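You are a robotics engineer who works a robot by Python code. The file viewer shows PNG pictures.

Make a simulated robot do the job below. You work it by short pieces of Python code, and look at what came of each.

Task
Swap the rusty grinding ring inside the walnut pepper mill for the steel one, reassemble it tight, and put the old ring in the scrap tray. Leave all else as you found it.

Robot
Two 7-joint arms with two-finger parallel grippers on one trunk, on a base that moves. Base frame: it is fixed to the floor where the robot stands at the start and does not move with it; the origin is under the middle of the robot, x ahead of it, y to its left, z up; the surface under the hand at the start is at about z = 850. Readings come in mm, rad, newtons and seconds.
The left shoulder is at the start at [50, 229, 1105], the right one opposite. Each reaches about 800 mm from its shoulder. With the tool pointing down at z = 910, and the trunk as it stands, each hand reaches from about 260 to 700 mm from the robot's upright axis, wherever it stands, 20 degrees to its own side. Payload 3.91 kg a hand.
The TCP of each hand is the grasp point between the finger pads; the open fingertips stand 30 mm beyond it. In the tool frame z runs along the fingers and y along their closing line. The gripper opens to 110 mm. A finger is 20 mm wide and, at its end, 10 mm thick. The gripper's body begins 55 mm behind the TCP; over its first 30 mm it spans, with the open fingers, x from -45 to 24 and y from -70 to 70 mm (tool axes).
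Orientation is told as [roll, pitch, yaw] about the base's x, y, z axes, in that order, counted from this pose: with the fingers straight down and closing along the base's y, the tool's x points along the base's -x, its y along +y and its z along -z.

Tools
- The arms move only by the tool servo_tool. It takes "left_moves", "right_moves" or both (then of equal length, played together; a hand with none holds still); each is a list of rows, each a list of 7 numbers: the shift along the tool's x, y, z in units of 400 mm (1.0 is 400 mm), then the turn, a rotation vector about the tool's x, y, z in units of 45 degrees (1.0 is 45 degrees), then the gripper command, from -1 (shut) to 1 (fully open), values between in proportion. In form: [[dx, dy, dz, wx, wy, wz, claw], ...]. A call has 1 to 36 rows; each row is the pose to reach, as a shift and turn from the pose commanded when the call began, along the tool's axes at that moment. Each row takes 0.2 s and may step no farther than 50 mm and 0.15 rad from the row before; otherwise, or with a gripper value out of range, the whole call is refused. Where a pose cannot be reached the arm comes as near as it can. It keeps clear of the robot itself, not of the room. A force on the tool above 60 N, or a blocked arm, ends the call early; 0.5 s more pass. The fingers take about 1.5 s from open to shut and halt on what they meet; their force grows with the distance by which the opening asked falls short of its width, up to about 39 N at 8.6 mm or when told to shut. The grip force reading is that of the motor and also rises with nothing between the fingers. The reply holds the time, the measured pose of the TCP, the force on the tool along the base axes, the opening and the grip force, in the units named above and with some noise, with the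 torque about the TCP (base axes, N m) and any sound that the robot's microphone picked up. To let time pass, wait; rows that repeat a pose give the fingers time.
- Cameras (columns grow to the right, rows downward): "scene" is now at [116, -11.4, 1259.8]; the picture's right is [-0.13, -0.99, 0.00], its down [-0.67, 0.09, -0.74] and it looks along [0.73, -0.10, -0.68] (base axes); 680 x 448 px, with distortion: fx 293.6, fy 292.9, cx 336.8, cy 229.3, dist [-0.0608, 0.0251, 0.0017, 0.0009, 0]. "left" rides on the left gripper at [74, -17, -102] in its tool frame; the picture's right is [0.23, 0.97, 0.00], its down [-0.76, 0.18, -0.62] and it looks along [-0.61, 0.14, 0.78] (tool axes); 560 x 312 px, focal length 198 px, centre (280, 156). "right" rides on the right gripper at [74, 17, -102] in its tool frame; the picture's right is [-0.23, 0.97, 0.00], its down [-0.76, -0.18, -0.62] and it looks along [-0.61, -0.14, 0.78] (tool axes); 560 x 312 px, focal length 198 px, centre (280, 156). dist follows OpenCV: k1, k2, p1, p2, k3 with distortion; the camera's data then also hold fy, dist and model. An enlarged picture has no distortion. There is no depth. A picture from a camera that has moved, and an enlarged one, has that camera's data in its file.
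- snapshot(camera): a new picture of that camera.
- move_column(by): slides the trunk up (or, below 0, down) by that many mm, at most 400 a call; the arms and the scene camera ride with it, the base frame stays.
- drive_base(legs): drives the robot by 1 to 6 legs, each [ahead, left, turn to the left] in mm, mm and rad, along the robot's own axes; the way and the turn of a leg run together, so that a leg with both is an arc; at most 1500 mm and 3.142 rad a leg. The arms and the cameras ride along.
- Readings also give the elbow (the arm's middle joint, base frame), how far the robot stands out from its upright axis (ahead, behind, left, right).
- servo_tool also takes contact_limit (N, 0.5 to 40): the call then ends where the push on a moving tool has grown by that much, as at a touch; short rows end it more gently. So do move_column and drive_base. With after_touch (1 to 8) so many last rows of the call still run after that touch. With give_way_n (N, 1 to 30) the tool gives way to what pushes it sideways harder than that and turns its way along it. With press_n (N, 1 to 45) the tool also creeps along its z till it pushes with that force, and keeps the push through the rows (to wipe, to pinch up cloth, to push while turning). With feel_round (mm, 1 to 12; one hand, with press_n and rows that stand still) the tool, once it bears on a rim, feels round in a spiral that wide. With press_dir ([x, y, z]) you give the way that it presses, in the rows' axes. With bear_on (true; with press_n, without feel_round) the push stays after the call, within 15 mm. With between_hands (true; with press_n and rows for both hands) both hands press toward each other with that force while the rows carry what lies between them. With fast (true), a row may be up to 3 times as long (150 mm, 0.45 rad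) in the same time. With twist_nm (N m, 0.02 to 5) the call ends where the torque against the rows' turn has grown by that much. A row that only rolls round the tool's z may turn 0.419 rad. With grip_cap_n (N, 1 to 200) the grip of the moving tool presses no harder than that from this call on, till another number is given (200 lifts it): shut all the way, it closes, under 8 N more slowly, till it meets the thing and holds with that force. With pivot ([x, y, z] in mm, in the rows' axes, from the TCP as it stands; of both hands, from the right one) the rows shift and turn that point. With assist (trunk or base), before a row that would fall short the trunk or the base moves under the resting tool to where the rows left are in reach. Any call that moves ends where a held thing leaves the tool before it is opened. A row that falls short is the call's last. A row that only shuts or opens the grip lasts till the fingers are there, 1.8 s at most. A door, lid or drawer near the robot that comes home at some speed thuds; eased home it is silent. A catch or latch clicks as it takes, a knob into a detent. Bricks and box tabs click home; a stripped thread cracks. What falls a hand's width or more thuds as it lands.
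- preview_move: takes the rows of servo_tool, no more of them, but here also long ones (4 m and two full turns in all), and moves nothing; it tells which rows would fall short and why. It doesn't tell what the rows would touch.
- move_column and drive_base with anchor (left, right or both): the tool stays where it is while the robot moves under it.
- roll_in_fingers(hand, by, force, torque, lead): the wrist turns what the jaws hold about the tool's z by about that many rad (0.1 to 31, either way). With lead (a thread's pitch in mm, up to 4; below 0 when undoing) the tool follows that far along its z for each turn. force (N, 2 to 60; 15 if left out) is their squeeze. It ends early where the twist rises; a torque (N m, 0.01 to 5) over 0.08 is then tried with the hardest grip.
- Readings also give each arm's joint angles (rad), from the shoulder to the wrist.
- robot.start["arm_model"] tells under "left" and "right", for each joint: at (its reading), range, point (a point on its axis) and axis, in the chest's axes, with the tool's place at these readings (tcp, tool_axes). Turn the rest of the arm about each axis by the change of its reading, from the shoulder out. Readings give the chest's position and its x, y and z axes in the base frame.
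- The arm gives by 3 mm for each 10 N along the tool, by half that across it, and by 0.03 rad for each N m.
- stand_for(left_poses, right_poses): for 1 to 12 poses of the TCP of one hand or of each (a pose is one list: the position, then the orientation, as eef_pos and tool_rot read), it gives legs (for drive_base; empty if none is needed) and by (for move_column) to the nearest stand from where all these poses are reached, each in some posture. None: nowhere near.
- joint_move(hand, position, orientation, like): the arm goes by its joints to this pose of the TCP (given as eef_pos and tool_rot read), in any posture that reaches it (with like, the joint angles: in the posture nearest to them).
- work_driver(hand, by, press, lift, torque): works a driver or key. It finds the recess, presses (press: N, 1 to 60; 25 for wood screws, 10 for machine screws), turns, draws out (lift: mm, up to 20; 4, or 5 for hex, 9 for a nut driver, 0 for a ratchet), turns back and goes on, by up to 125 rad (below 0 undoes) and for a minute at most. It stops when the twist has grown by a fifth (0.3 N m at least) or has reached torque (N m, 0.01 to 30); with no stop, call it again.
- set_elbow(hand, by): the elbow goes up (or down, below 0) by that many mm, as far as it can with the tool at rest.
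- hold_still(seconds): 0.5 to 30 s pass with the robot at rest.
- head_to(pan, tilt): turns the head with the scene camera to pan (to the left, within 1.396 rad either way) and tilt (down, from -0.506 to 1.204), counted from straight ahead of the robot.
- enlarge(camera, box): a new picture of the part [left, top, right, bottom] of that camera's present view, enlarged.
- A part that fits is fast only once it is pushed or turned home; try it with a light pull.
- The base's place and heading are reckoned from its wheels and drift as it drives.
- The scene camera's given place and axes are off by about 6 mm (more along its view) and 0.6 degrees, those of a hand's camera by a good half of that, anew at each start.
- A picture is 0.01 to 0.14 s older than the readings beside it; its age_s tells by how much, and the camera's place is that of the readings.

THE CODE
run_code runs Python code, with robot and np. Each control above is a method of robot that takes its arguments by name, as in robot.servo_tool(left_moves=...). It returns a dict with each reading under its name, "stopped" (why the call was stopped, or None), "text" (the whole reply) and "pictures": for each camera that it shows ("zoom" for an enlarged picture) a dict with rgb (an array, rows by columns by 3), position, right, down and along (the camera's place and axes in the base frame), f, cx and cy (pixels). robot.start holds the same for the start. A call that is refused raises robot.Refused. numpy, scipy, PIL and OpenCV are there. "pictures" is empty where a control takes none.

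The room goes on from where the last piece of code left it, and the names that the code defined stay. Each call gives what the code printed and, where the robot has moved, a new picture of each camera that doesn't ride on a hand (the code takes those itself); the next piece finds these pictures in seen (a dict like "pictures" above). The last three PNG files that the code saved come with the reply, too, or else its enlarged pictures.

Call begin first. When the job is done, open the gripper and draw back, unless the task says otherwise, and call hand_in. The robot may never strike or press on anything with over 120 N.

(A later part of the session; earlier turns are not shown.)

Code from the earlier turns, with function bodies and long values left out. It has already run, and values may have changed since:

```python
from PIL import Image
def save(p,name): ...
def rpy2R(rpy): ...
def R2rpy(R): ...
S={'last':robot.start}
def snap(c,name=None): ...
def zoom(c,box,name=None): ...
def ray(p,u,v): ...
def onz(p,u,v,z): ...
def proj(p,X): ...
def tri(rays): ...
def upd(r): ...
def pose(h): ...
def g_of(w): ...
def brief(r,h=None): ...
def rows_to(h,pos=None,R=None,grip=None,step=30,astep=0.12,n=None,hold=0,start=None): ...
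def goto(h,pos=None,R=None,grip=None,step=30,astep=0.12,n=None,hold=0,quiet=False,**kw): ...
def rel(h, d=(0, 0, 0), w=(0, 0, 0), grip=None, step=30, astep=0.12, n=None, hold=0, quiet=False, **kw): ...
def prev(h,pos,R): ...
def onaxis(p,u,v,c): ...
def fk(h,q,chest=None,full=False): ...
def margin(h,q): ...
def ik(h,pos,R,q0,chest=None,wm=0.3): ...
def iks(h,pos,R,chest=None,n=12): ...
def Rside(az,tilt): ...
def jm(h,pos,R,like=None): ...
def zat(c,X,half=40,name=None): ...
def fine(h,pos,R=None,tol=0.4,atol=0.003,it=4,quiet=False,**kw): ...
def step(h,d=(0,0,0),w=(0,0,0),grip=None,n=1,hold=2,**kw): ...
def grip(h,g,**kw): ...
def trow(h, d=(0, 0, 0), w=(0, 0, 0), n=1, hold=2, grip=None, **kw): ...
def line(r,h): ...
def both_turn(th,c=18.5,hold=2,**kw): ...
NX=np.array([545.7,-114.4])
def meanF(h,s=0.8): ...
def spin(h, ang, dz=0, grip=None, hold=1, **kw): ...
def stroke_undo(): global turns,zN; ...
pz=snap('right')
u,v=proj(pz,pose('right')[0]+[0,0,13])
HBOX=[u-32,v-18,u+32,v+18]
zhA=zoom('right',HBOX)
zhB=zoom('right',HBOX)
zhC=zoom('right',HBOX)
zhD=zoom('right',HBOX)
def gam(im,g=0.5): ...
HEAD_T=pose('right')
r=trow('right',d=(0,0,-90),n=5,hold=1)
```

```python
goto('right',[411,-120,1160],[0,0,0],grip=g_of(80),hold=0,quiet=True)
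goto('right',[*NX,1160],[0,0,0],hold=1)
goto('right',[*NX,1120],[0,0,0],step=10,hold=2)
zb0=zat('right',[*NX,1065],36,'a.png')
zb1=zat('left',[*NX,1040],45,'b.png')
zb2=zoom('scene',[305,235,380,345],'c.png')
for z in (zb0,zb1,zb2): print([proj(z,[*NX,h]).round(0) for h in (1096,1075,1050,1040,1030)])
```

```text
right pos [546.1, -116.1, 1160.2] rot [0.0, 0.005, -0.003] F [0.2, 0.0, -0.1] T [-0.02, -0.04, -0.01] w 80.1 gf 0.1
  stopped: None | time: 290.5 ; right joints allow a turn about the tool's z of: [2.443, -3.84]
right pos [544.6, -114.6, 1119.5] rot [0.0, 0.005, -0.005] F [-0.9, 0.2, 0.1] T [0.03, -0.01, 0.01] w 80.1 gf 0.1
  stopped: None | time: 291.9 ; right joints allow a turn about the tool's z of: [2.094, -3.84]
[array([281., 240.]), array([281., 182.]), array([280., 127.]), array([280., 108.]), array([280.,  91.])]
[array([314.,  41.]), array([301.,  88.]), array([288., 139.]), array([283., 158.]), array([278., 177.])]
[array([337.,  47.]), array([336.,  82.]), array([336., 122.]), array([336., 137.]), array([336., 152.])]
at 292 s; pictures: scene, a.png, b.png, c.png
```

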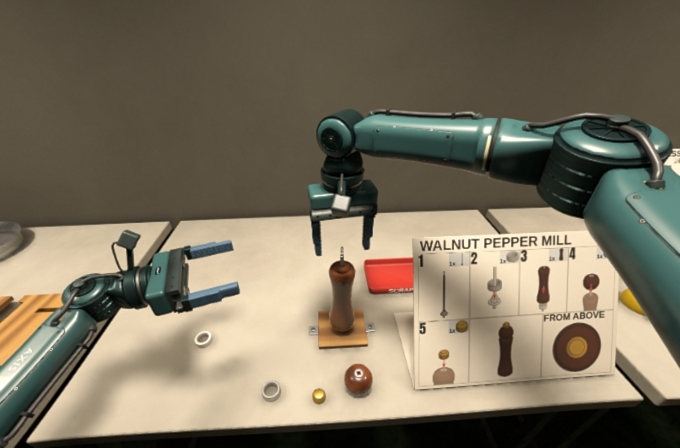

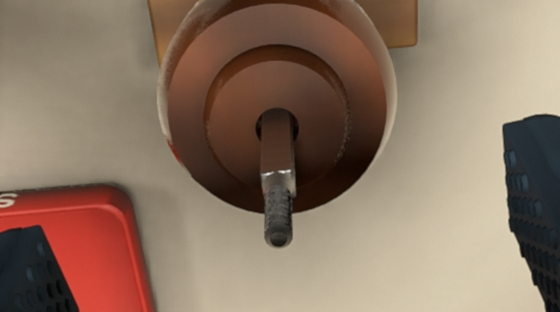

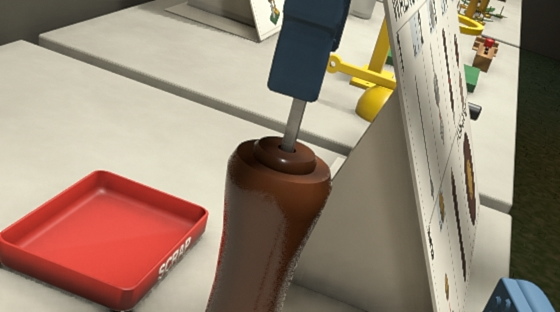

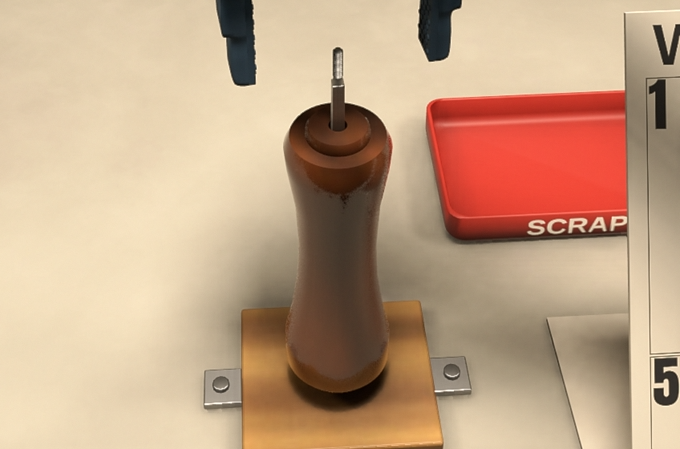

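```python
RL=Rside(-65,30)
prev('left',[500,-10,950],RL)
goto('left',[500,-10,950],RL,hold=1); print(S['last']['left_joint angles'],S['last']['left_elbow'])
goto('right',[*NX,1075],[0,0,0],step=10,hold=2)
goto('right',[*NX,1051],[0,0,0],step=5,hold=2,contact_limit=3)
prev('right',[*NX,1310],[0,0,0])
grip('right',-1); print(meanF('right'))
BODY_ON=pose('right')
zat('left',[*NX,885],36,'a.png'); zbg=zat('right',[*NX,1050],60,'b.png')
```

```text
every row is in reach
left pos [498.9, -12.1, 950.4] rot [0.003, 1.05, 2.004] F [0.6, 0.1, 0.1] T [-0.02, 0.02, 0.02] w 109.9 gf 0.0
  stopped: None | time: 294.0 ; left joints allow a turn about the tool's z of: [4.014, -3.84]
[0.695, 0.517, -1.084, 1.621, -1.934, 0.562, -0.429] [236.6, 369.6, 1057.9]
right pos [546.5, -114.0, 1075.4] rot [0.0, -0.005, -0.004] F [1.4, -0.3, -0.3] T [-0.01, 0.02, 0.03] w 80.1 gf 0.1
  stopped: None | time: 295.4 ; right joints allow a turn about the tool's z of: [2.094, -3.84]
right pos [546.0, -114.0, 1049.5] rot [0.001, 0.006, 0.007] F [0.7, 0.3, 0.7] T [-0.03, 0.03, -0.01] w 80.1 gf 0.1
  stopped: None | time: 297.0 ; right joints allow a turn about the tool's z of: [2.094, -3.84]
every row is in reach
right pos [546.1, -114.0, 1050.0] rot [0.001, 0.006, 0.006] F [-0.2, 0.2, 0.2] T [-0.01, 0.03, 0.01] w 52.8 gf 38.5
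  stopped: None | time: 298.4 ; right joints allow a turn about the tool's z of: [2.094, -3.84]
[-0.12  0.1   0.25]
at 299 s; pictures: scene, a.png, b.png
```

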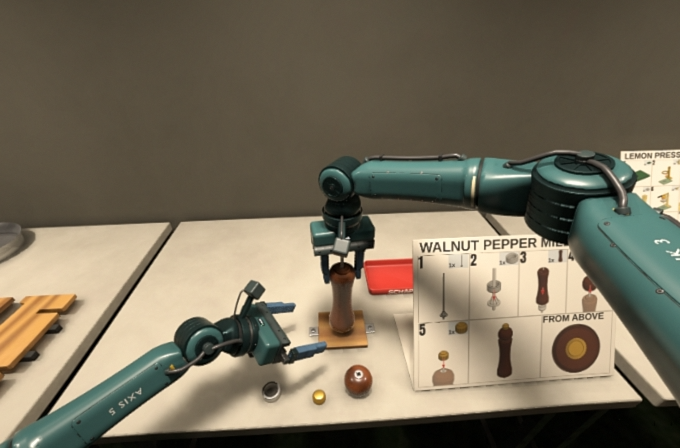

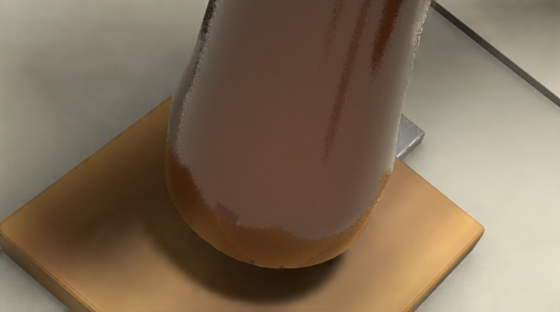

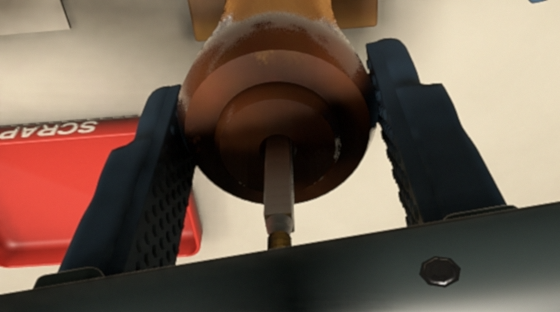

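```python
PATH=[]
r=trow('right',d=(0,0,-12),n=6,hold=1,contact_limit=6); line(r,'right'); print(meanF('right')); PATH.append(pose('right'))
if not r['stopped']:
    r=trow('right',d=(0,0,-33),n=8,hold=1,contact_limit=5); line(r,'right'); print(meanF('right')); PATH.append(pose('right'))
zat('left',[*NX,885],30,'a.png'); zat('right',pose('right')[0],60,'b.png')
```

```text
[546.7, -116.0, 1063.3] [0.002, 0.006, 0.006] F [-0.1, -0.1, -0.5] T [0.01, 0.01, -0.04] w 52.8  
[ 0.14  0.1  -1.54]
[546.0, -114.9, 1096.1] [0.002, 0.007, 0.005] F [-0.4, 0.3, -0.5] T [0.01, 0.02, -0.01] w 52.8  
[-0.25  0.09 -1.43]
at 304 s; pictures: scene, a.png, b.png
```

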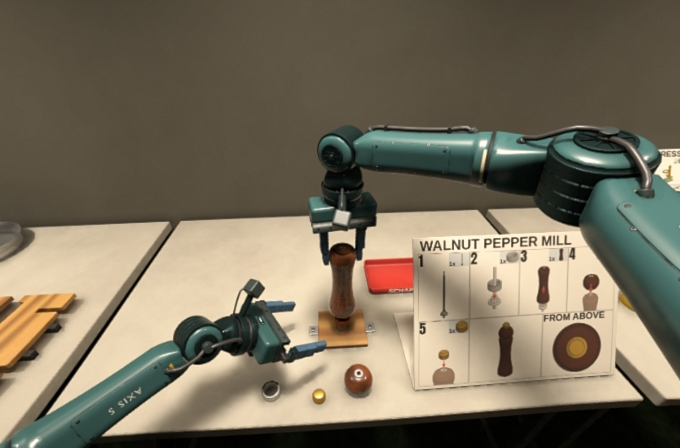

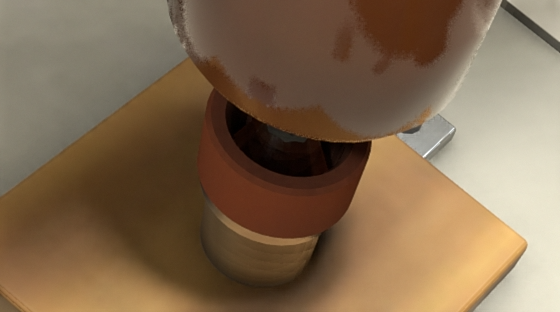

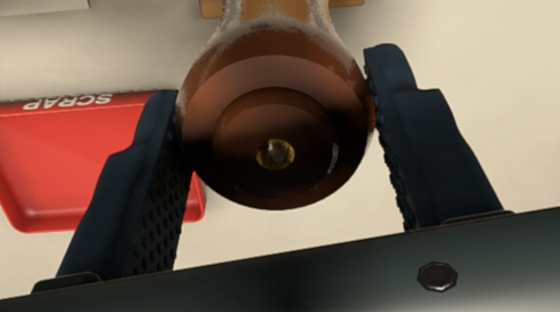

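```python
for z in [1150,1200,1250,1310]:
    r=goto('right',[546,-114.5,z],None,step=6,hold=1,contact_limit=4); PATH.append(pose('right'))
    if r['stopped']: break
print(meanF('right')); print(S['last']['right_joint angles'],S['last']['chest position'])
zsb=zoom('scene',[300,170,385,290],'a.png')
zr0=zat('left',[*NX,890],26,'b.png')
zsr=zoom('scene',[315,300,370,345],'c.png')
for z in (zr0,zsr): print([proj(z,[*NX,h]).round(0) for h in (910,900,890,880,870,862)])
```

```text
right pos [545.2, -115.9, 1150.2] rot [0.001, 0.005, 0.006] F [0.1, 0.4, -0.7] T [-0.02, -0.01, 0.01] w 52.8 gf 38.5
  stopped: None | time: 307.1 ; right joints allow a turn about the tool's z of: [2.443, -3.84]
right pos [547.7, -115.0, 1200.4] rot [0.0, 0.005, 0.006] F [0.0, -0.1, -1.8] T [0.02, -0.03, 0.0] w 52.8 gf 38.8
  stopped: None | time: 309.5 ; right joints allow a turn about the tool's z of: [2.269, -3.84]
right pos [544.0, -113.2, 1249.9] rot [0.001, 0.005, 0.005] F [0.6, 0.6, -2.3] T [-0.02, 0.0, 0.03] w 52.8 gf 38.5
  stopped: None | time: 311.9 ; right joints allow a turn about the tool's z of: [2.269, -3.84]
right pos [546.1, -116.9, 1309.4] rot [0.001, 0.005, 0.005] F [-0.4, -0.6, -1.8] T [-0.03, -0.02, 0.02] w 52.8 gf 38.3
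  stopped: None | time: 314.8 ; right joints allow a turn about the tool's z of: [2.443, -3.665]
[ 0.09  0.22 -1.55]
[2.049, 0.269, -1.662, 0.963, 1.939, -1.864, 0.723] [0.9, -1.1, 1268.0]
[array([305.,  78.]), array([293., 121.]), array([282., 160.]), array([271., 196.]), array([261., 230.]), array([254., 255.])]
[array([325., 123.]), array([324., 152.]), array([324., 180.]), array([324., 208.]), array([323., 235.]), array([323., 257.])]
at 316 s; pictures: scene, a.png, b.png, c.png
```

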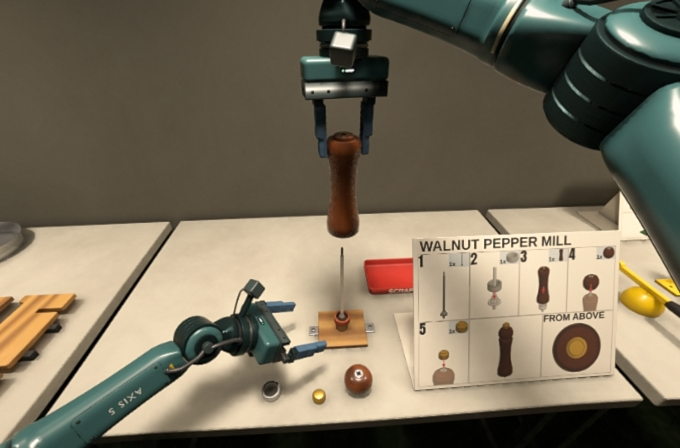

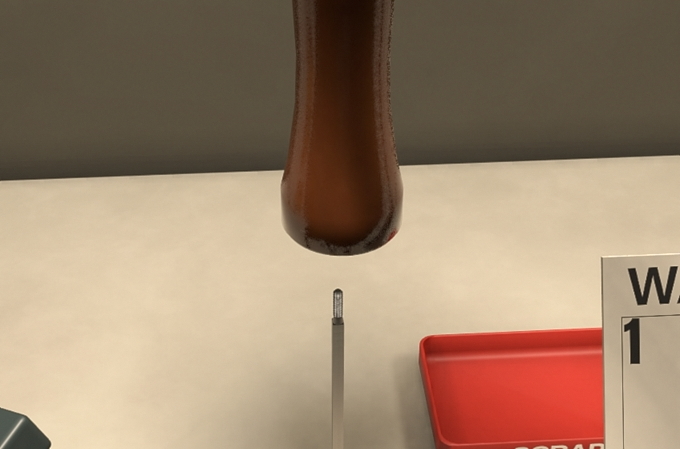

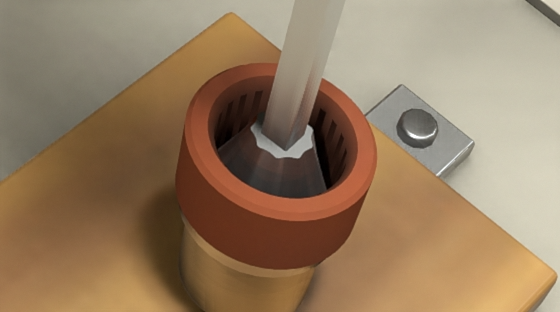

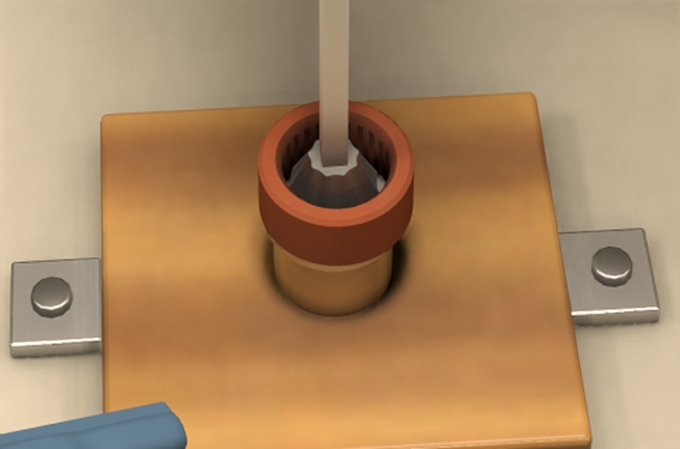

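```python
BODY_UP=pose('right')
print(tri([ray(zsr,336,162),ray(zr0,279,137)]))
for z,uv in [(zsr,(336,162)),(zr0,(279,137))]: print(onaxis(z,*uv,NX))
print('dia',np.linalg.norm(onz(zsr,258,170,897)-onz(zsr,415,170,897)))
goto('right',[440,-260,1325],None,step=20,hold=0)
RL=Rside(-65,30)
def ringpose(c,zb): return np.array([c[0],c[1],zb+15.5])-20*RL[:,2]
RP=ringpose([545.5,-115],882)
goto('left',RP-45*RL[:,2],RL,grip=g_of(64),step=15,hold=2)
zr1=zat('left',[*NX,890],45,'a.png'); zoom('scene',[290,280,380,360],'b.png'); print(proj(zr1,[545.5,-115,898]))
```

```text
(array([ 548.772, -117.827,  891.435]), [0.31, 0.31])
[ 545.084 -117.056  896.583]
[ 547.239 -113.869  895.381]
dia 36.099316246284836
right pos [439.4, -257.4, 1322.7] rot [0.002, 0.003, 0.006] F [0.2, -0.1, -1.3] T [0.01, 0.05, 0.01] w 52.8 gf 38.8
  stopped: None | time: 317.9 ; right joints allow a turn about the tool's z of: [2.443, -3.84]
left pos [522.5, -64.2, 930.8] rot [0.003, 1.049, 2.011] F [0.4, -0.2, -0.3] T [0.02, 0.0, -0.01] w 63.7 gf 0.1
  stopped: None | time: 319.4 ; left joints allow a turn about the tool's z of: [4.014, -3.491]
[290.156 141.138]
at 319 s; pictures: scene, a.png, b.png
```

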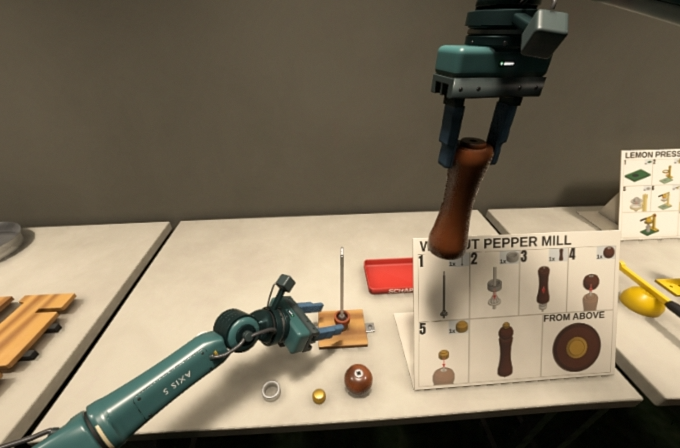

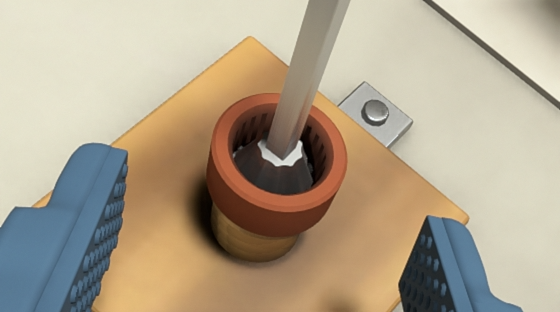

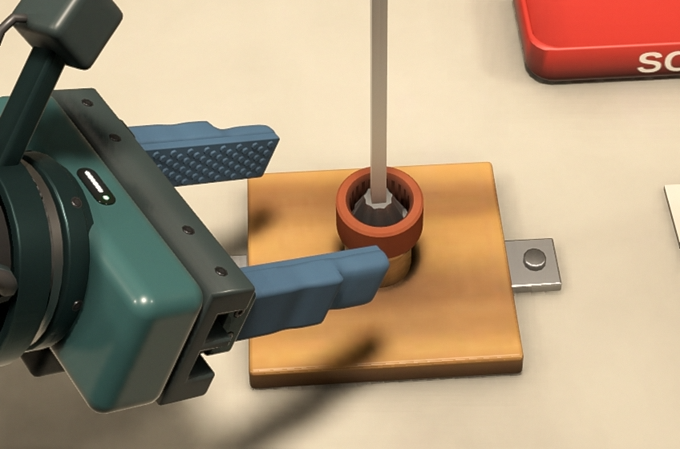

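```python
goto('left',RP,RL,grip=g_of(54),step=8,hold=2,contact_limit=3)
goto('left',RP,RL,hold=2)
zr2=zat('left',[*NX,890],45,'a.png'); zoom('scene',[310,295,370,350],'b.png'); print(proj(zr2,[545.5,-115,898]))
```

```text
left pos [537.9, -98.1, 906.6] rot [0.003, 1.049, 2.011] F [-0.2, -0.5, 0.7] T [0.01, -0.05, 0.01] w 53.7 gf 0.1
  stopped: None | time: 321.8 ; left joints allow a turn about the tool's z of: [2.443, -3.491]
left pos [539.4, -99.8, 907.3] rot [-0.009, 1.043, 2.002] F [-1.3, -0.2, -0.5] T [0.0, 0.0, -0.03] w 53.7 gf 0.0
  stopped: None | time: 322.5 ; left joints allow a turn about the tool's z of: [4.014, -3.491]
[291.777 138.089]
at 323 s; pictures: scene, a.png, b.png
```

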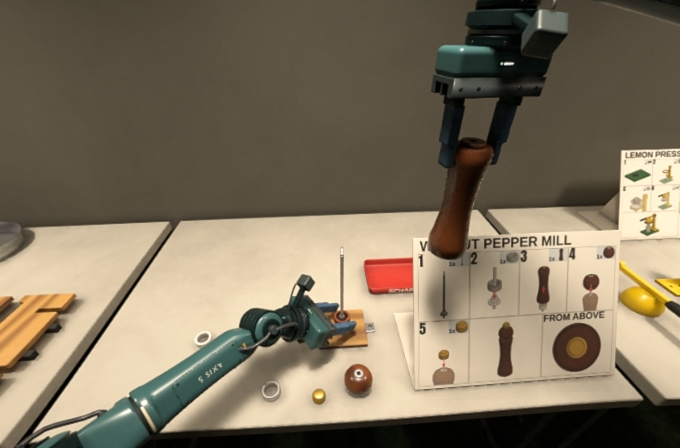

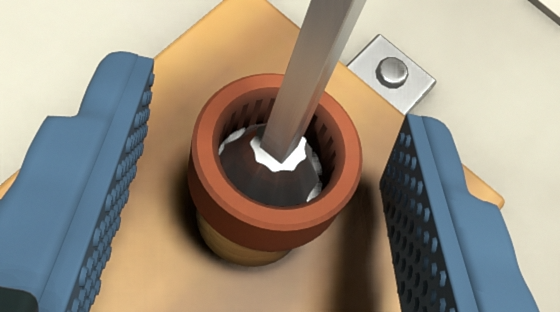

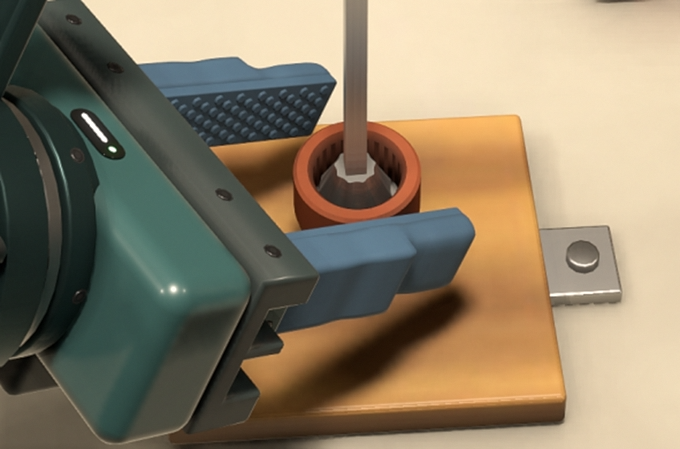

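```python
grip('left',-1); print(meanF('left'))
RING_ON=pose('left')
pz=snap('left'); u,v=proj(pz,[*NX,892]); RBOX=[u-72,v-40,u+72,v+40]
zr3=zoom('left',RBOX,'a.png')
r=rel('left',d=(0,0,30),step=3,hold=1,contact_limit=3); print(meanF('left'))
zr4=zoom('left',RBOX,'b.png'); zoom('scene',[310,285,370,340],'c.png')
```

```text
left pos [537.9, -99.1, 907.8] rot [-0.009, 1.043, 2.002] F [-0.4, 0.4, 0.8] T [0.0, -0.04, 0.04] w 34.8 gf 38.6
  stopped: None | time: 323.7 ; left joints allow a turn about the tool's z of: [4.014, -3.491]
[-0.24 -0.18  0.32]
left pos [538.0, -101.1, 937.3] rot [-0.006, 1.042, 2.004] F [-0.4, 0.2, -0.3] T [0.02, -0.01, 0.01] w 34.8 gf 39.5
  stopped: None | time: 326.9 ; left joints allow a turn about the tool's z of: [4.189, -3.142]
[ 0.08  0.24 -0.49]
at 328 s; pictures: scene, a.png, b.png, c.png
```

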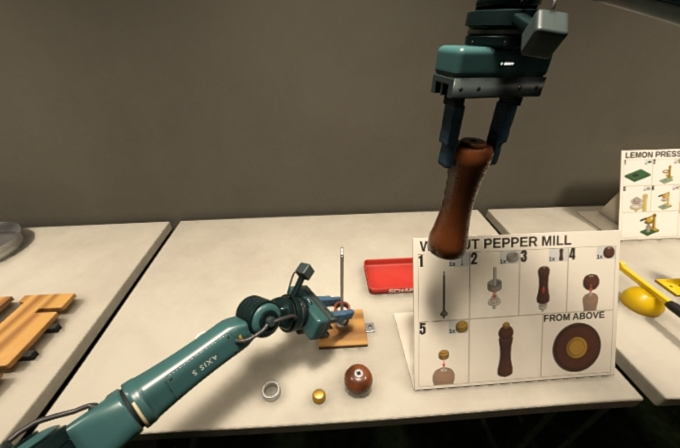

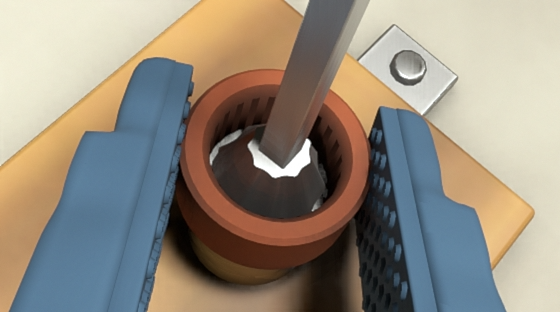

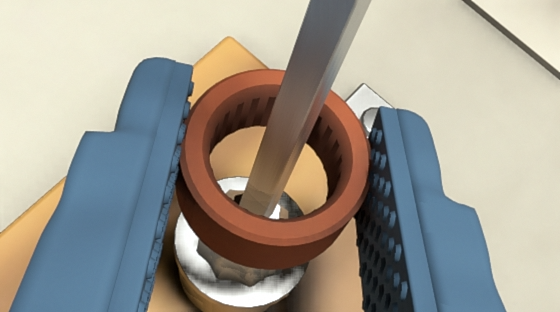

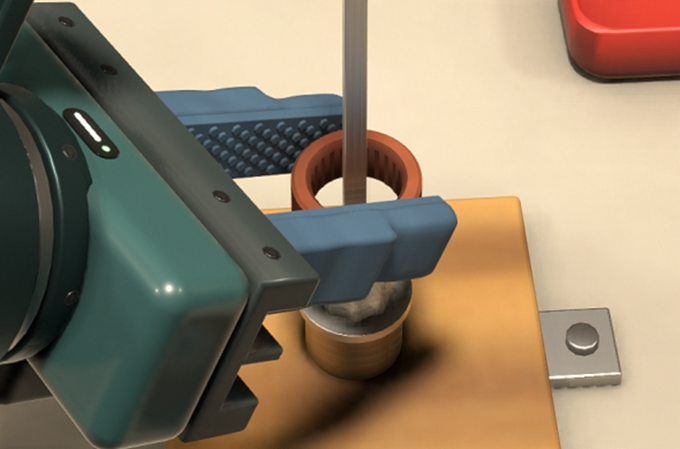

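```python
prev('left',[538,-99.3,1140],RL)
for z in [1030,1100,1140]:
    r=goto('left',[538,-99.3,z],RL,step=6,hold=1,contact_limit=3)
    if r['stopped']: break
    if z==1100: zr5=zoom('left',RBOX,'a.png')
zr6=zoom('left',RBOX,'b.png'); zoom('scene',[300,205,385,275],'c.png'); print(S['last']['left_joint angles'])
```

```text
every row is in reach
left pos [537.9, -96.5, 1032.0] rot [-0.01, 1.052, 2.002] F [-0.5, 0.5, -0.7] T [0.06, -0.03, 0.0] w 34.8 gf 39.1
  stopped: None | time: 331.9 ; left joints allow a turn about the tool's z of: [4.363, -3.491]
left pos [537.6, -99.3, 1100.0] rot [-0.003, 1.048, 2.004] F [0.0, -0.2, -0.2] T [0.02, 0.0, 0.01] w 34.8 gf 39.2
  stopped: None | time: 335.1 ; left joints allow a turn about the tool's z of: [4.538, -3.665]
left pos [539.1, -100.3, 1138.9] rot [0.013, 1.042, 2.015] F [-0.2, 0.3, -0.7] T [0.02, 0.03, 0.03] w 34.8 gf 39.8
  stopped: None | time: 337.1 ; left joints allow a turn about the tool's z of: [3.142, -3.491]
[1.058, 0.243, -0.984, 1.576, -2.037, 0.929, -0.072]
at 337 s; pictures: scene, a.png, b.png, c.png
```

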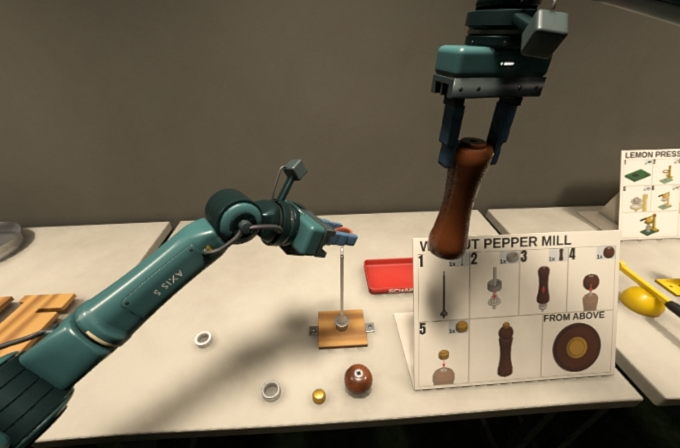

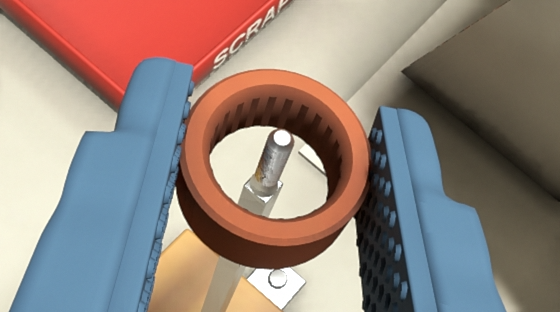

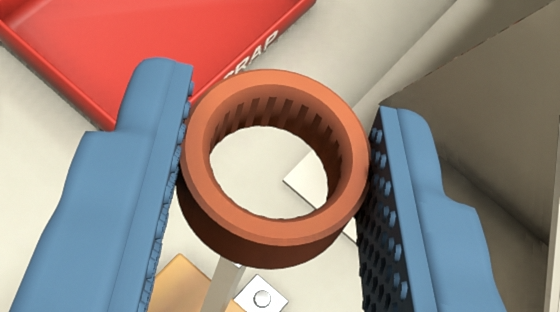

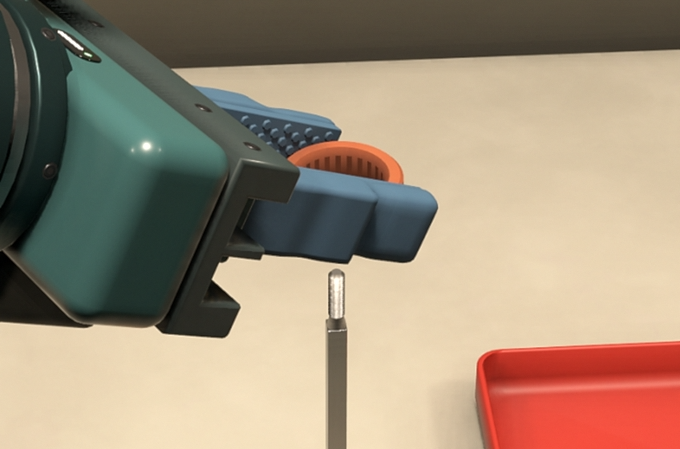

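```python
goto('left',[560,50,1140],RL,hold=0)
goto('left',[560,50,905],RL,hold=2)
r=goto('left',[560,50,888],RL,step=4,hold=1,contact_limit=3)
if not r['stopped']: r=rel('left',d=(0,0,-20),n=14,hold=0,contact_limit=2.5)
print(meanF('left')); RING_T=pose('left')
za_=zoom('left',RBOX,'a.png')
grip('left',g_of(56))
zb_=zoom('left',RBOX,'b.png')
r=rel('left',d=(0,0,60),step=15,hold=1)
```

```text
left pos [560.0, 52.5, 1137.9] rot [-0.001, 1.05, 2.004] F [-0.1, -1.0, -0.9] T [0.02, 0.03, 0.02] w 34.8 gf 39.2
  stopped: None | time: 338.8 ; left joints allow a turn about the tool's z of: [2.618, -3.84]
left pos [559.4, 46.8, 906.1] rot [-0.003, 1.05, 2.002] F [-0.4, -0.1, -0.1] T [-0.01, 0.02, 0.0] w 34.8 gf 38.4
  stopped: None | time: 340.9 ; left joints allow a turn about the tool's z of: [1.92, -4.014]
left pos [560.5, 49.8, 888.3] rot [-0.001, 1.049, 2.013] F [-0.3, -0.7, -0.7] T [0.06, -0.01, -0.01] w 34.8 gf 39.2
  stopped: None | time: 342.3 ; left joints allow a turn about the tool's z of: [1.92, -5.585]
left pos [560.7, 50.3, 873.3] rot [-0.002, 1.049, 2.011] F [0.0, -0.6, 0.1] T [0.02, -0.01, -0.05] w 34.8 gf 38.6
  stopped: stopped in row 12 (left hand): the force on the tool changed by as much as was asked; the commanded pose now lies on the row's line, as far along as the tool got | time: 345.3 ; left joints allow a turn about the tool's z of: [1.745, -4.189] ; stopped in row 12 (left hand): the force on the tool changed by as much as was asked; the commanded pose now lies on the row's line, as far along as the tool got
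[-0.06  0.28  0.24]
left pos [560.7, 50.3, 873.3] rot [-0.002, 1.049, 2.011] F [-0.1, 0.6, 0.5] T [-0.04, 0.0, -0.03] w 55.7 gf 0.1
  stopped: None | time: 347.3 ; left joints allow a turn about the tool's z of: [1.745, -4.189]
left pos [561.3, 51.2, 933.8] rot [-0.002, 1.049, 2.011] F [-0.5, -0.3, -0.6] T [0.02, 0.03, 0.0] w 55.7 gf 0.1
  stopped: None | time: 348.9 ; left joints allow a turn about the tool's z of: [2.094, -3.84]
at 349 s; pictures: scene, a.png, b.png
```

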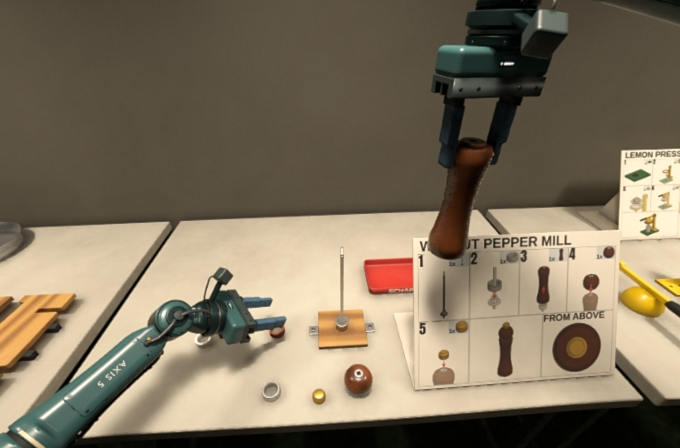

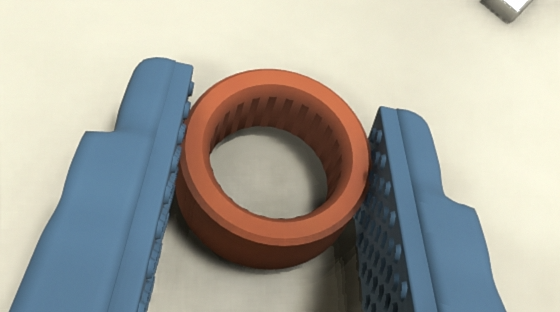

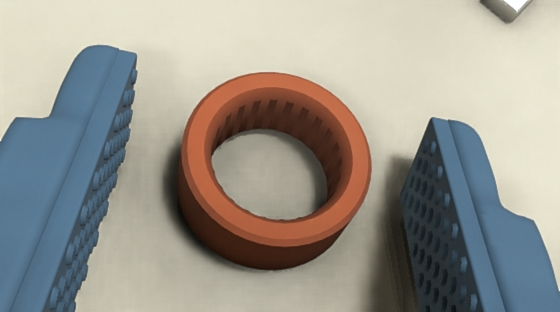

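```python
off_ring=onz(zb_,276,154,866)-RING_T[0]; print('old ring as seen, from TCP',off_ring)
goto('left',[520,150,960],RL,hold=1)
zw=zat('left',[571,203,857],25,'a.png')
goto('left',[405,90,925],RL,hold=2,grip=g_of(60)); print(S['last']['left_joint angles'],S['last']['left_elbow'])
zs3=zat('left',[423,52,857],30,'b.png'); snap('left','c.png')
```

```text
old ring as seen, from TCP [  7.85  -10.317  -7.3  ]
left pos [519.6, 149.0, 960.6] rot [0.002, 1.046, 2.007] F [-0.1, 0.0, 0.0] T [-0.02, 0.04, 0.03] w 55.7 gf 0.0
  stopped: None | time: 350.3 ; left joints allow a turn about the tool's z of: [1.92, -5.585]
left pos [405.6, 91.8, 921.4] rot [0.002, 1.046, 2.007] F [-0.1, 0.3, -0.9] T [0.03, 0.01, 0.01] w 59.9 gf 0.1
  stopped: None | time: 351.8 ; left joints allow a turn about the tool's z of: [3.665, -4.014]
[0.307, 0.85, -0.876, 1.93, -1.813, 0.496, -0.654] [126.6, 451.4, 1065.3]
at 352 s; pictures: scene, a.png, b.png, c.png
```

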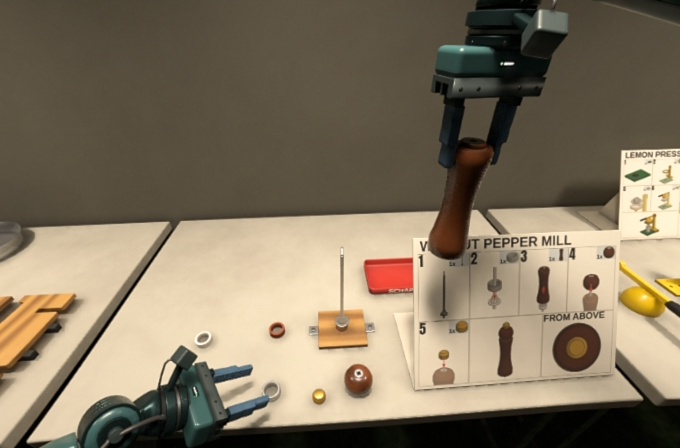

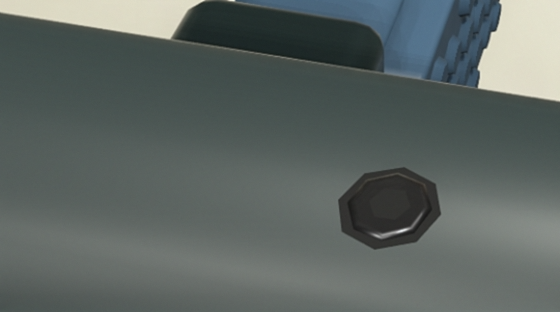

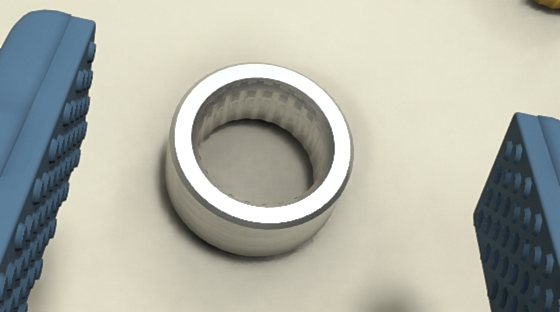

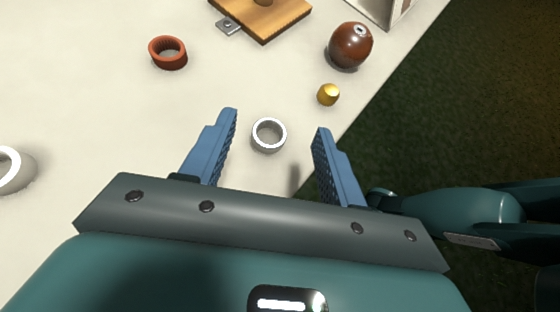

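```python
zoom('scene',[185,315,305,410],'a.png')
c=onz(zs3,263,143,866); print(c,'dia',np.linalg.norm(onz(zs3,170,140,865)-onz(zs3,353,150,865)))
T=c-off_ring; T[2]=875; print(T)
goto('left',T+[0,0,15],RL,step=10,hold=2)
goto('left',T,RL,step=3,hold=2,contact_limit=3)
zs4=zoom('left',RBOX,'b.png')
```

```text
[426.794  55.825 866.   ] dia 34.76623102785738
[418.944  66.142 875.   ]
left pos [417.8, 66.9, 892.8] rot [0.0, 1.046, 2.006] F [0.2, 0.2, -0.1] T [-0.02, 0.02, 0.01] w 59.9 gf 0.0
  stopped: None | time: 353.2 ; left joints allow a turn about the tool's z of: [3.665, -4.189]
left pos [419.8, 65.7, 874.5] rot [0.002, 1.046, 2.007] F [0.0, 0.7, -0.5] T [0.02, 0.02, 0.06] w 59.9 gf 0.0
  stopped: None | time: 355.0 ; left joints allow a turn about the tool's z of: [3.665, -4.189]
at 355 s; pictures: scene, a.png, b.png
```

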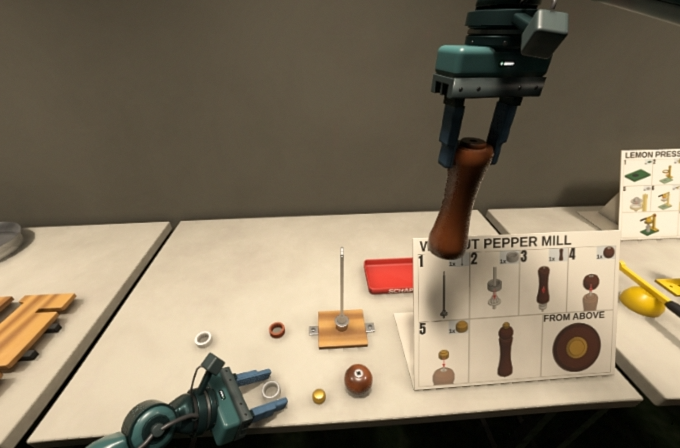

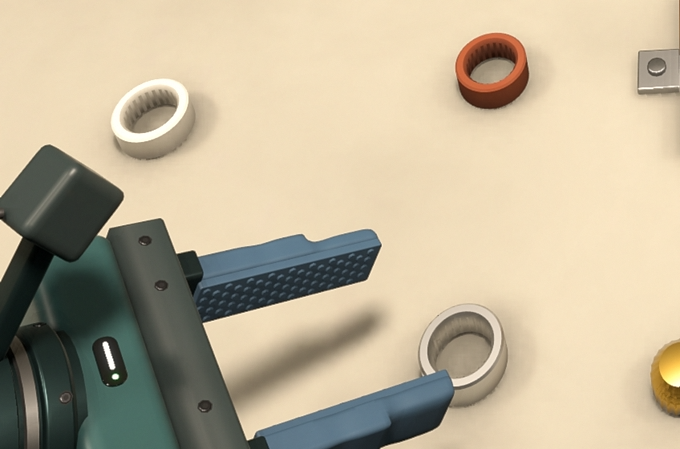

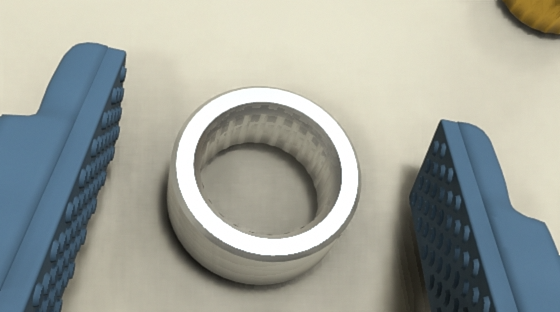

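```python
c=onz(zs4,267,170,866); T=c-off_ring; T[2]=875; print(T)
goto('left',T,RL,hold=2)
zs5=zoom('left',RBOX,'a.png')
grip('left',-1); STEEL_T=pose('left')
r=rel('left',d=(0,0,40),step=10,hold=1); print(meanF('left'))
zs6=zoom('left',RBOX,'b.png')
```

```text
[418.388  66.274 875.   ]
left pos [419.4, 66.4, 876.1] rot [0.002, 1.046, 2.007] F [0.1, 0.5, 0.2] T [0.0, 0.03, 0.0] w 59.9 gf 0.1
  stopped: None | time: 355.7 ; left joints allow a turn about the tool's z of: [3.665, -4.189]
left pos [419.4, 66.5, 876.1] rot [-0.002, 1.048, 2.011] F [-0.1, 0.6, 0.2] T [0.03, 0.0, 0.04] w 34.5 gf 39.1
  stopped: None | time: 356.9 ; left joints allow a turn about the tool's z of: [3.665, -4.189]
left pos [418.2, 64.8, 917.1] rot [-0.002, 1.046, 2.012] F [-0.8, -0.5, 0.2] T [0.02, 0.02, -0.01] w 34.5 gf 39.1
  stopped: None | time: 358.1 ; left joints allow a turn about the tool's z of: [3.665, -4.014]
[ 0.2  -0.11 -0.62]
at 359 s; pictures: scene, a.png, b.png
```

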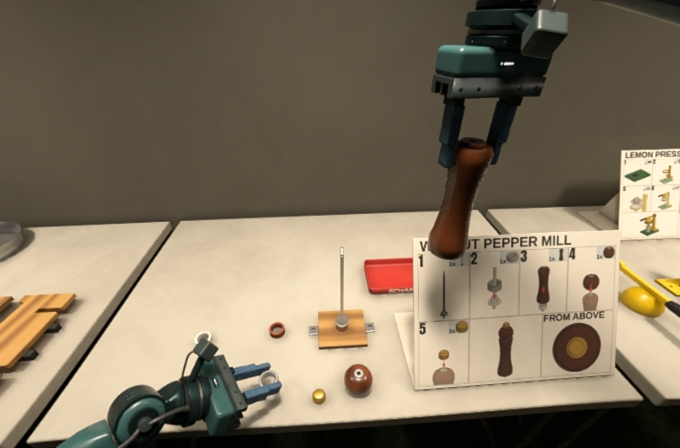

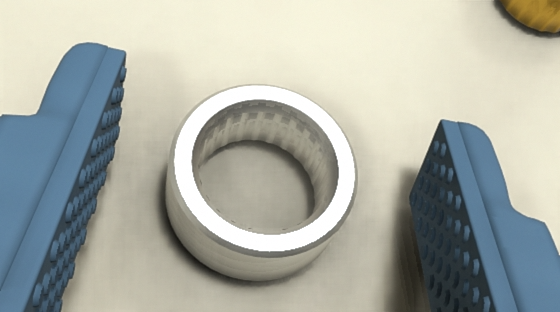

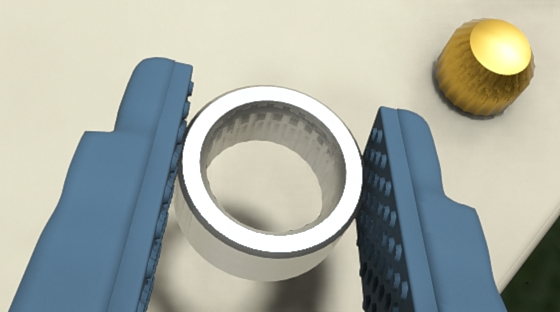

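```python
P6=pose('left')[0]
o_new=onz(zs6,271,169,P6[2]-10.1)-P6
o_old=onz(zr3,276,151,RING_ON[0][2]-6.5)-RING_ON[0]
print(o_new,o_old)
ST=RING_ON[0]+o_old-o_new; print('seat TCP',ST)
goto('left',[440,50,1150],RL,hold=0,quiet=True)
goto('left',[ST[0],ST[1],1150],RL,hold=1)
goto('left',[ST[0],ST[1],1131],RL,step=5,hold=2,contact_limit=3)
zs7=zoom('left',RBOX,'a.png'); zoom('scene',[300,205,385,275],'c.png')
```

```text
[  7.321  -8.188 -10.1  ] [  8.105 -11.004  -6.5  ]
seat TCP [ 538.684 -101.916  911.4  ]
left pos [541.8, -102.1, 1149.2] rot [-0.003, 1.054, 2.002] F [0.1, 0.6, -0.5] T [0.0, 0.0, 0.0] w 34.5 gf 39.0
  stopped: None | time: 363.0 ; left joints allow a turn about the tool's z of: [3.142, -3.316]
left pos [537.8, -101.8, 1130.1] rot [0.003, 1.041, 2.016] F [0.5, 0.8, -1.0] T [-0.01, 0.01, 0.01] w 34.5 gf 38.8
  stopped: None | time: 364.3 ; left joints allow a turn about the tool's z of: [3.142, -3.316]
at 364 s; pictures: scene, a.png, c.png
```

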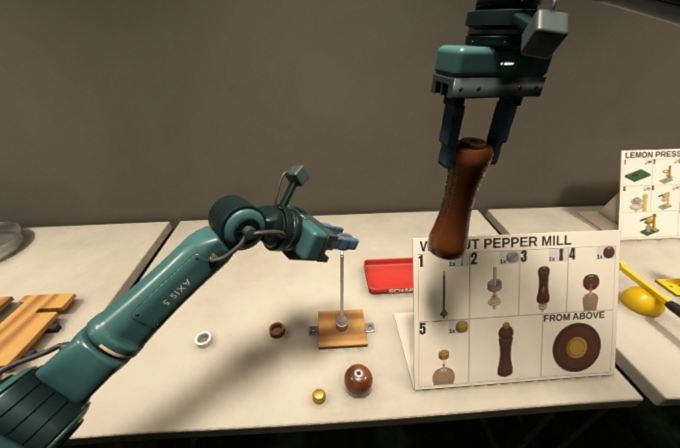

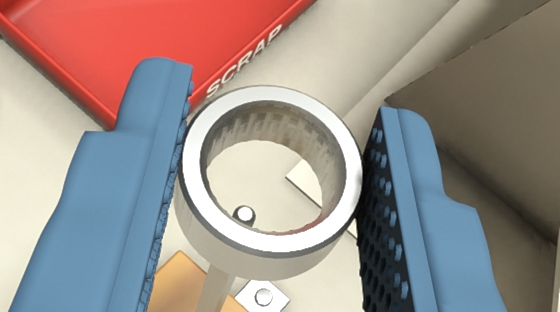

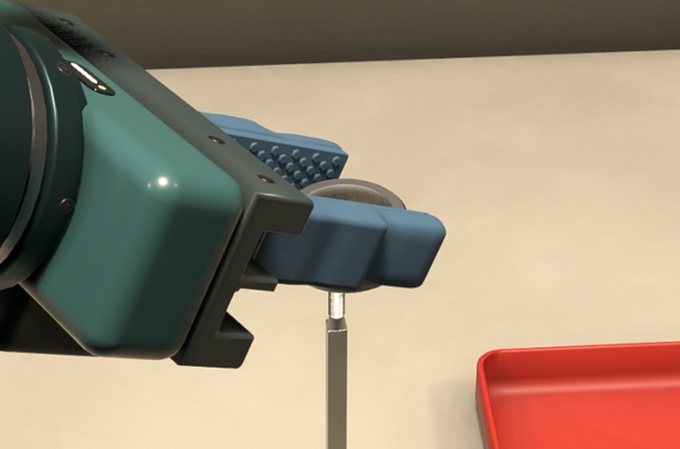

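```python
for z,st in [(1100,4),(1020,6),(945,6),(928,4)]:
    r=goto('left',[ST[0],ST[1]+0.5,z],RL,step=st,hold=2,contact_limit=3)
    if r['stopped']: break
    if z==1100: zoom('left',RBOX,'a.png')
zs8=zoom('left',RBOX,'b.png'); zoom('scene',[310,290,370,345],'c.png')
```

```text
left pos [538.1, -102.6, 1099.5] rot [0.002, 1.05, 2.007] F [-0.5, 0.5, -1.2] T [-0.02, -0.02, -0.02] w 34.5 gf 39.1
  stopped: None | time: 366.5 ; left joints allow a turn about the tool's z of: [4.538, -3.491]
left pos [539.4, -99.7, 1020.9] rot [0.002, 1.05, 2.007] F [-0.3, 0.4, 0.1] T [0.02, 0.02, 0.02] w 34.5 gf 39.3
  stopped: None | time: 370.5 ; left joints allow a turn about the tool's z of: [4.363, -2.967]
left pos [538.9, -101.0, 944.6] rot [0.002, 1.05, 2.008] F [-0.8, -0.8, -1.1] T [-0.02, 0.02, 0.01] w 34.5 gf 39.2
  stopped: None | time: 374.1 ; left joints allow a turn about the tool's z of: [4.189, -2.793]
left pos [538.0, -101.7, 926.4] rot [-0.01, 1.039, 1.999] F [0.2, 0.5, -0.8] T [0.02, -0.01, 0.02] w 34.5 gf 39.2
  stopped: None | time: 375.7 ; left joints allow a turn about the tool's z of: [4.189, -2.793]
at 376 s; pictures: scene, a.png, b.png, c.png
```

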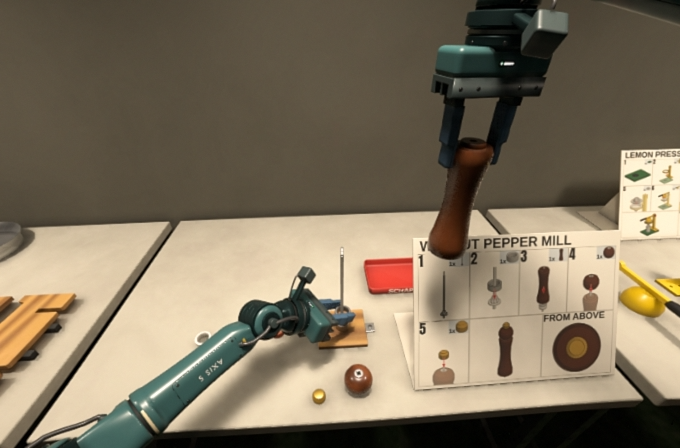

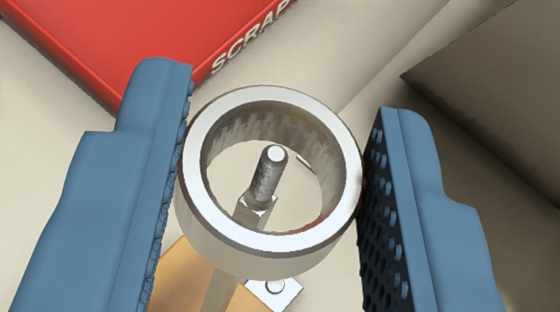

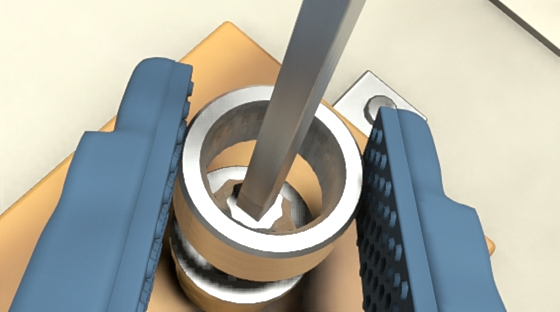

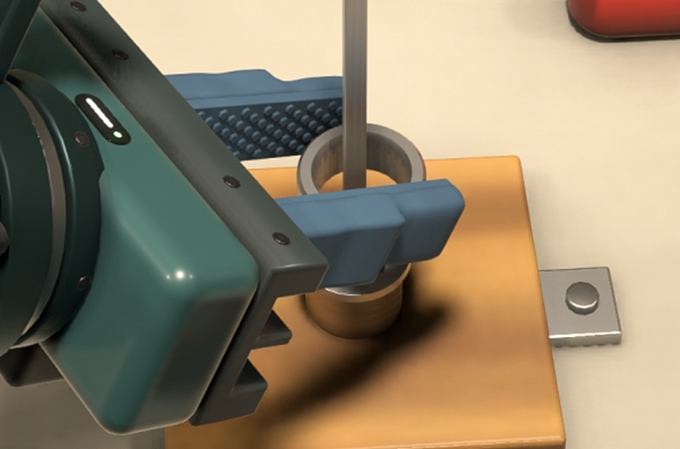

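```python
r=goto('left',[538.5,-100.6,908.5],RL,step=1.5,hold=1,contact_limit=3)
print(meanF('left')); line(S['last'],'left')
zs9=zoom('left',RBOX,'a.png'); zoom('scene',[310,290,370,345],'b.png')
```

```text
left pos [538.3, -101.4, 912.2] rot [-0.001, 1.049, 2.007] F [-0.6, 1.9, 1.4] T [0.02, 0.01, -0.02] w 34.5 gf 39.0
  stopped: None | time: 378.5 ; left joints allow a turn about the tool's z of: [2.618, -2.967]
[0.46 0.83 1.9 ]
[538.3, -101.4, 912.2] [-0.001, 1.049, 2.007] F [0.4, 0.6, 2.2] T [0.01, -0.01, 0.0] w 34.5
at 379 s; pictures: scene, a.png, b.png
```

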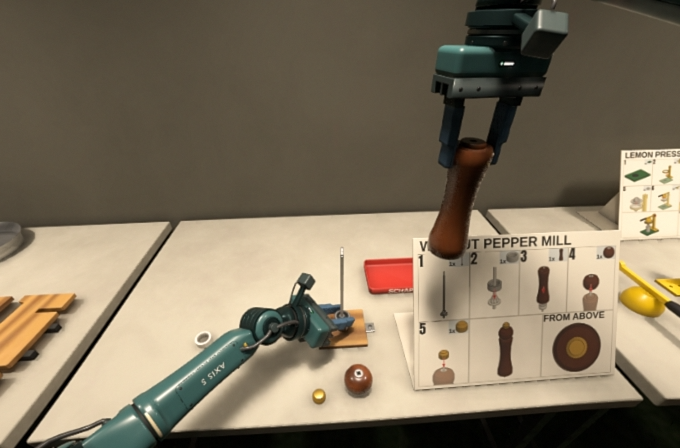

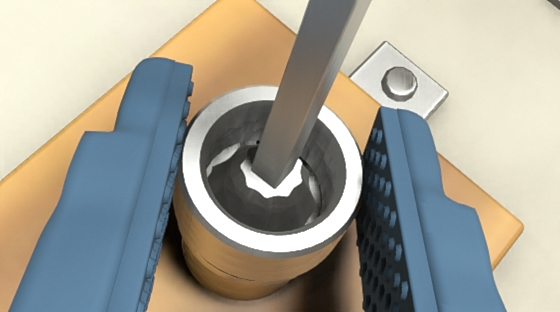

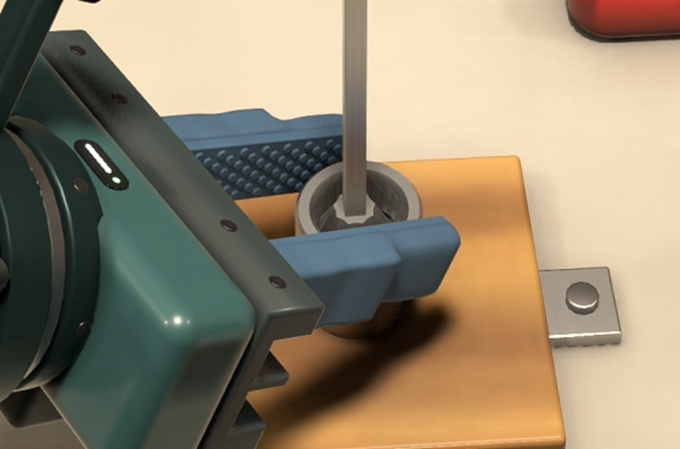

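```python
grip('left',g_of(60))
r=trow('left',d=(0,0,-50),n=5,hold=0)
goto('left',[499,-12,950],RL,hold=2,grip=1)
zsr2=zoom('scene',[315,300,370,345]); zr02=zat('left',[*NX,890],26)
Image.fromarray(np.hstack([zsr['rgb'][:,150:520],zsr2['rgb'][:,150:520]])).save('a.png')
Image.fromarray(np.hstack([zr0['rgb'],zr02['rgb']])).save('b.png')
print(zsr['position'],zsr2['position'])
```

```text
left pos [539.5, -102.2, 910.7] rot [-0.001, 1.049, 2.007] F [-0.2, 0.4, -0.4] T [0.0, 0.0, -0.02] w 60.1 gf 0.0
  stopped: None | time: 380.5 ; left joints allow a turn about the tool's z of: [2.618, -2.967]
left pos [498.9, -10.6, 949.2] rot [0.007, 1.053, 2.016] F [-0.3, -0.4, 0.5] T [0.01, 0.0, 0.01] w 109.6 gf 0.0
  stopped: None | time: 382.9 ; left joints allow a turn about the tool's z of: [4.014, -3.84]
[ 120.8  -18.6 1435.9] [ 120.9  -18.9 1435.2]
at 383 s; pictures: scene, a.png, b.png
```

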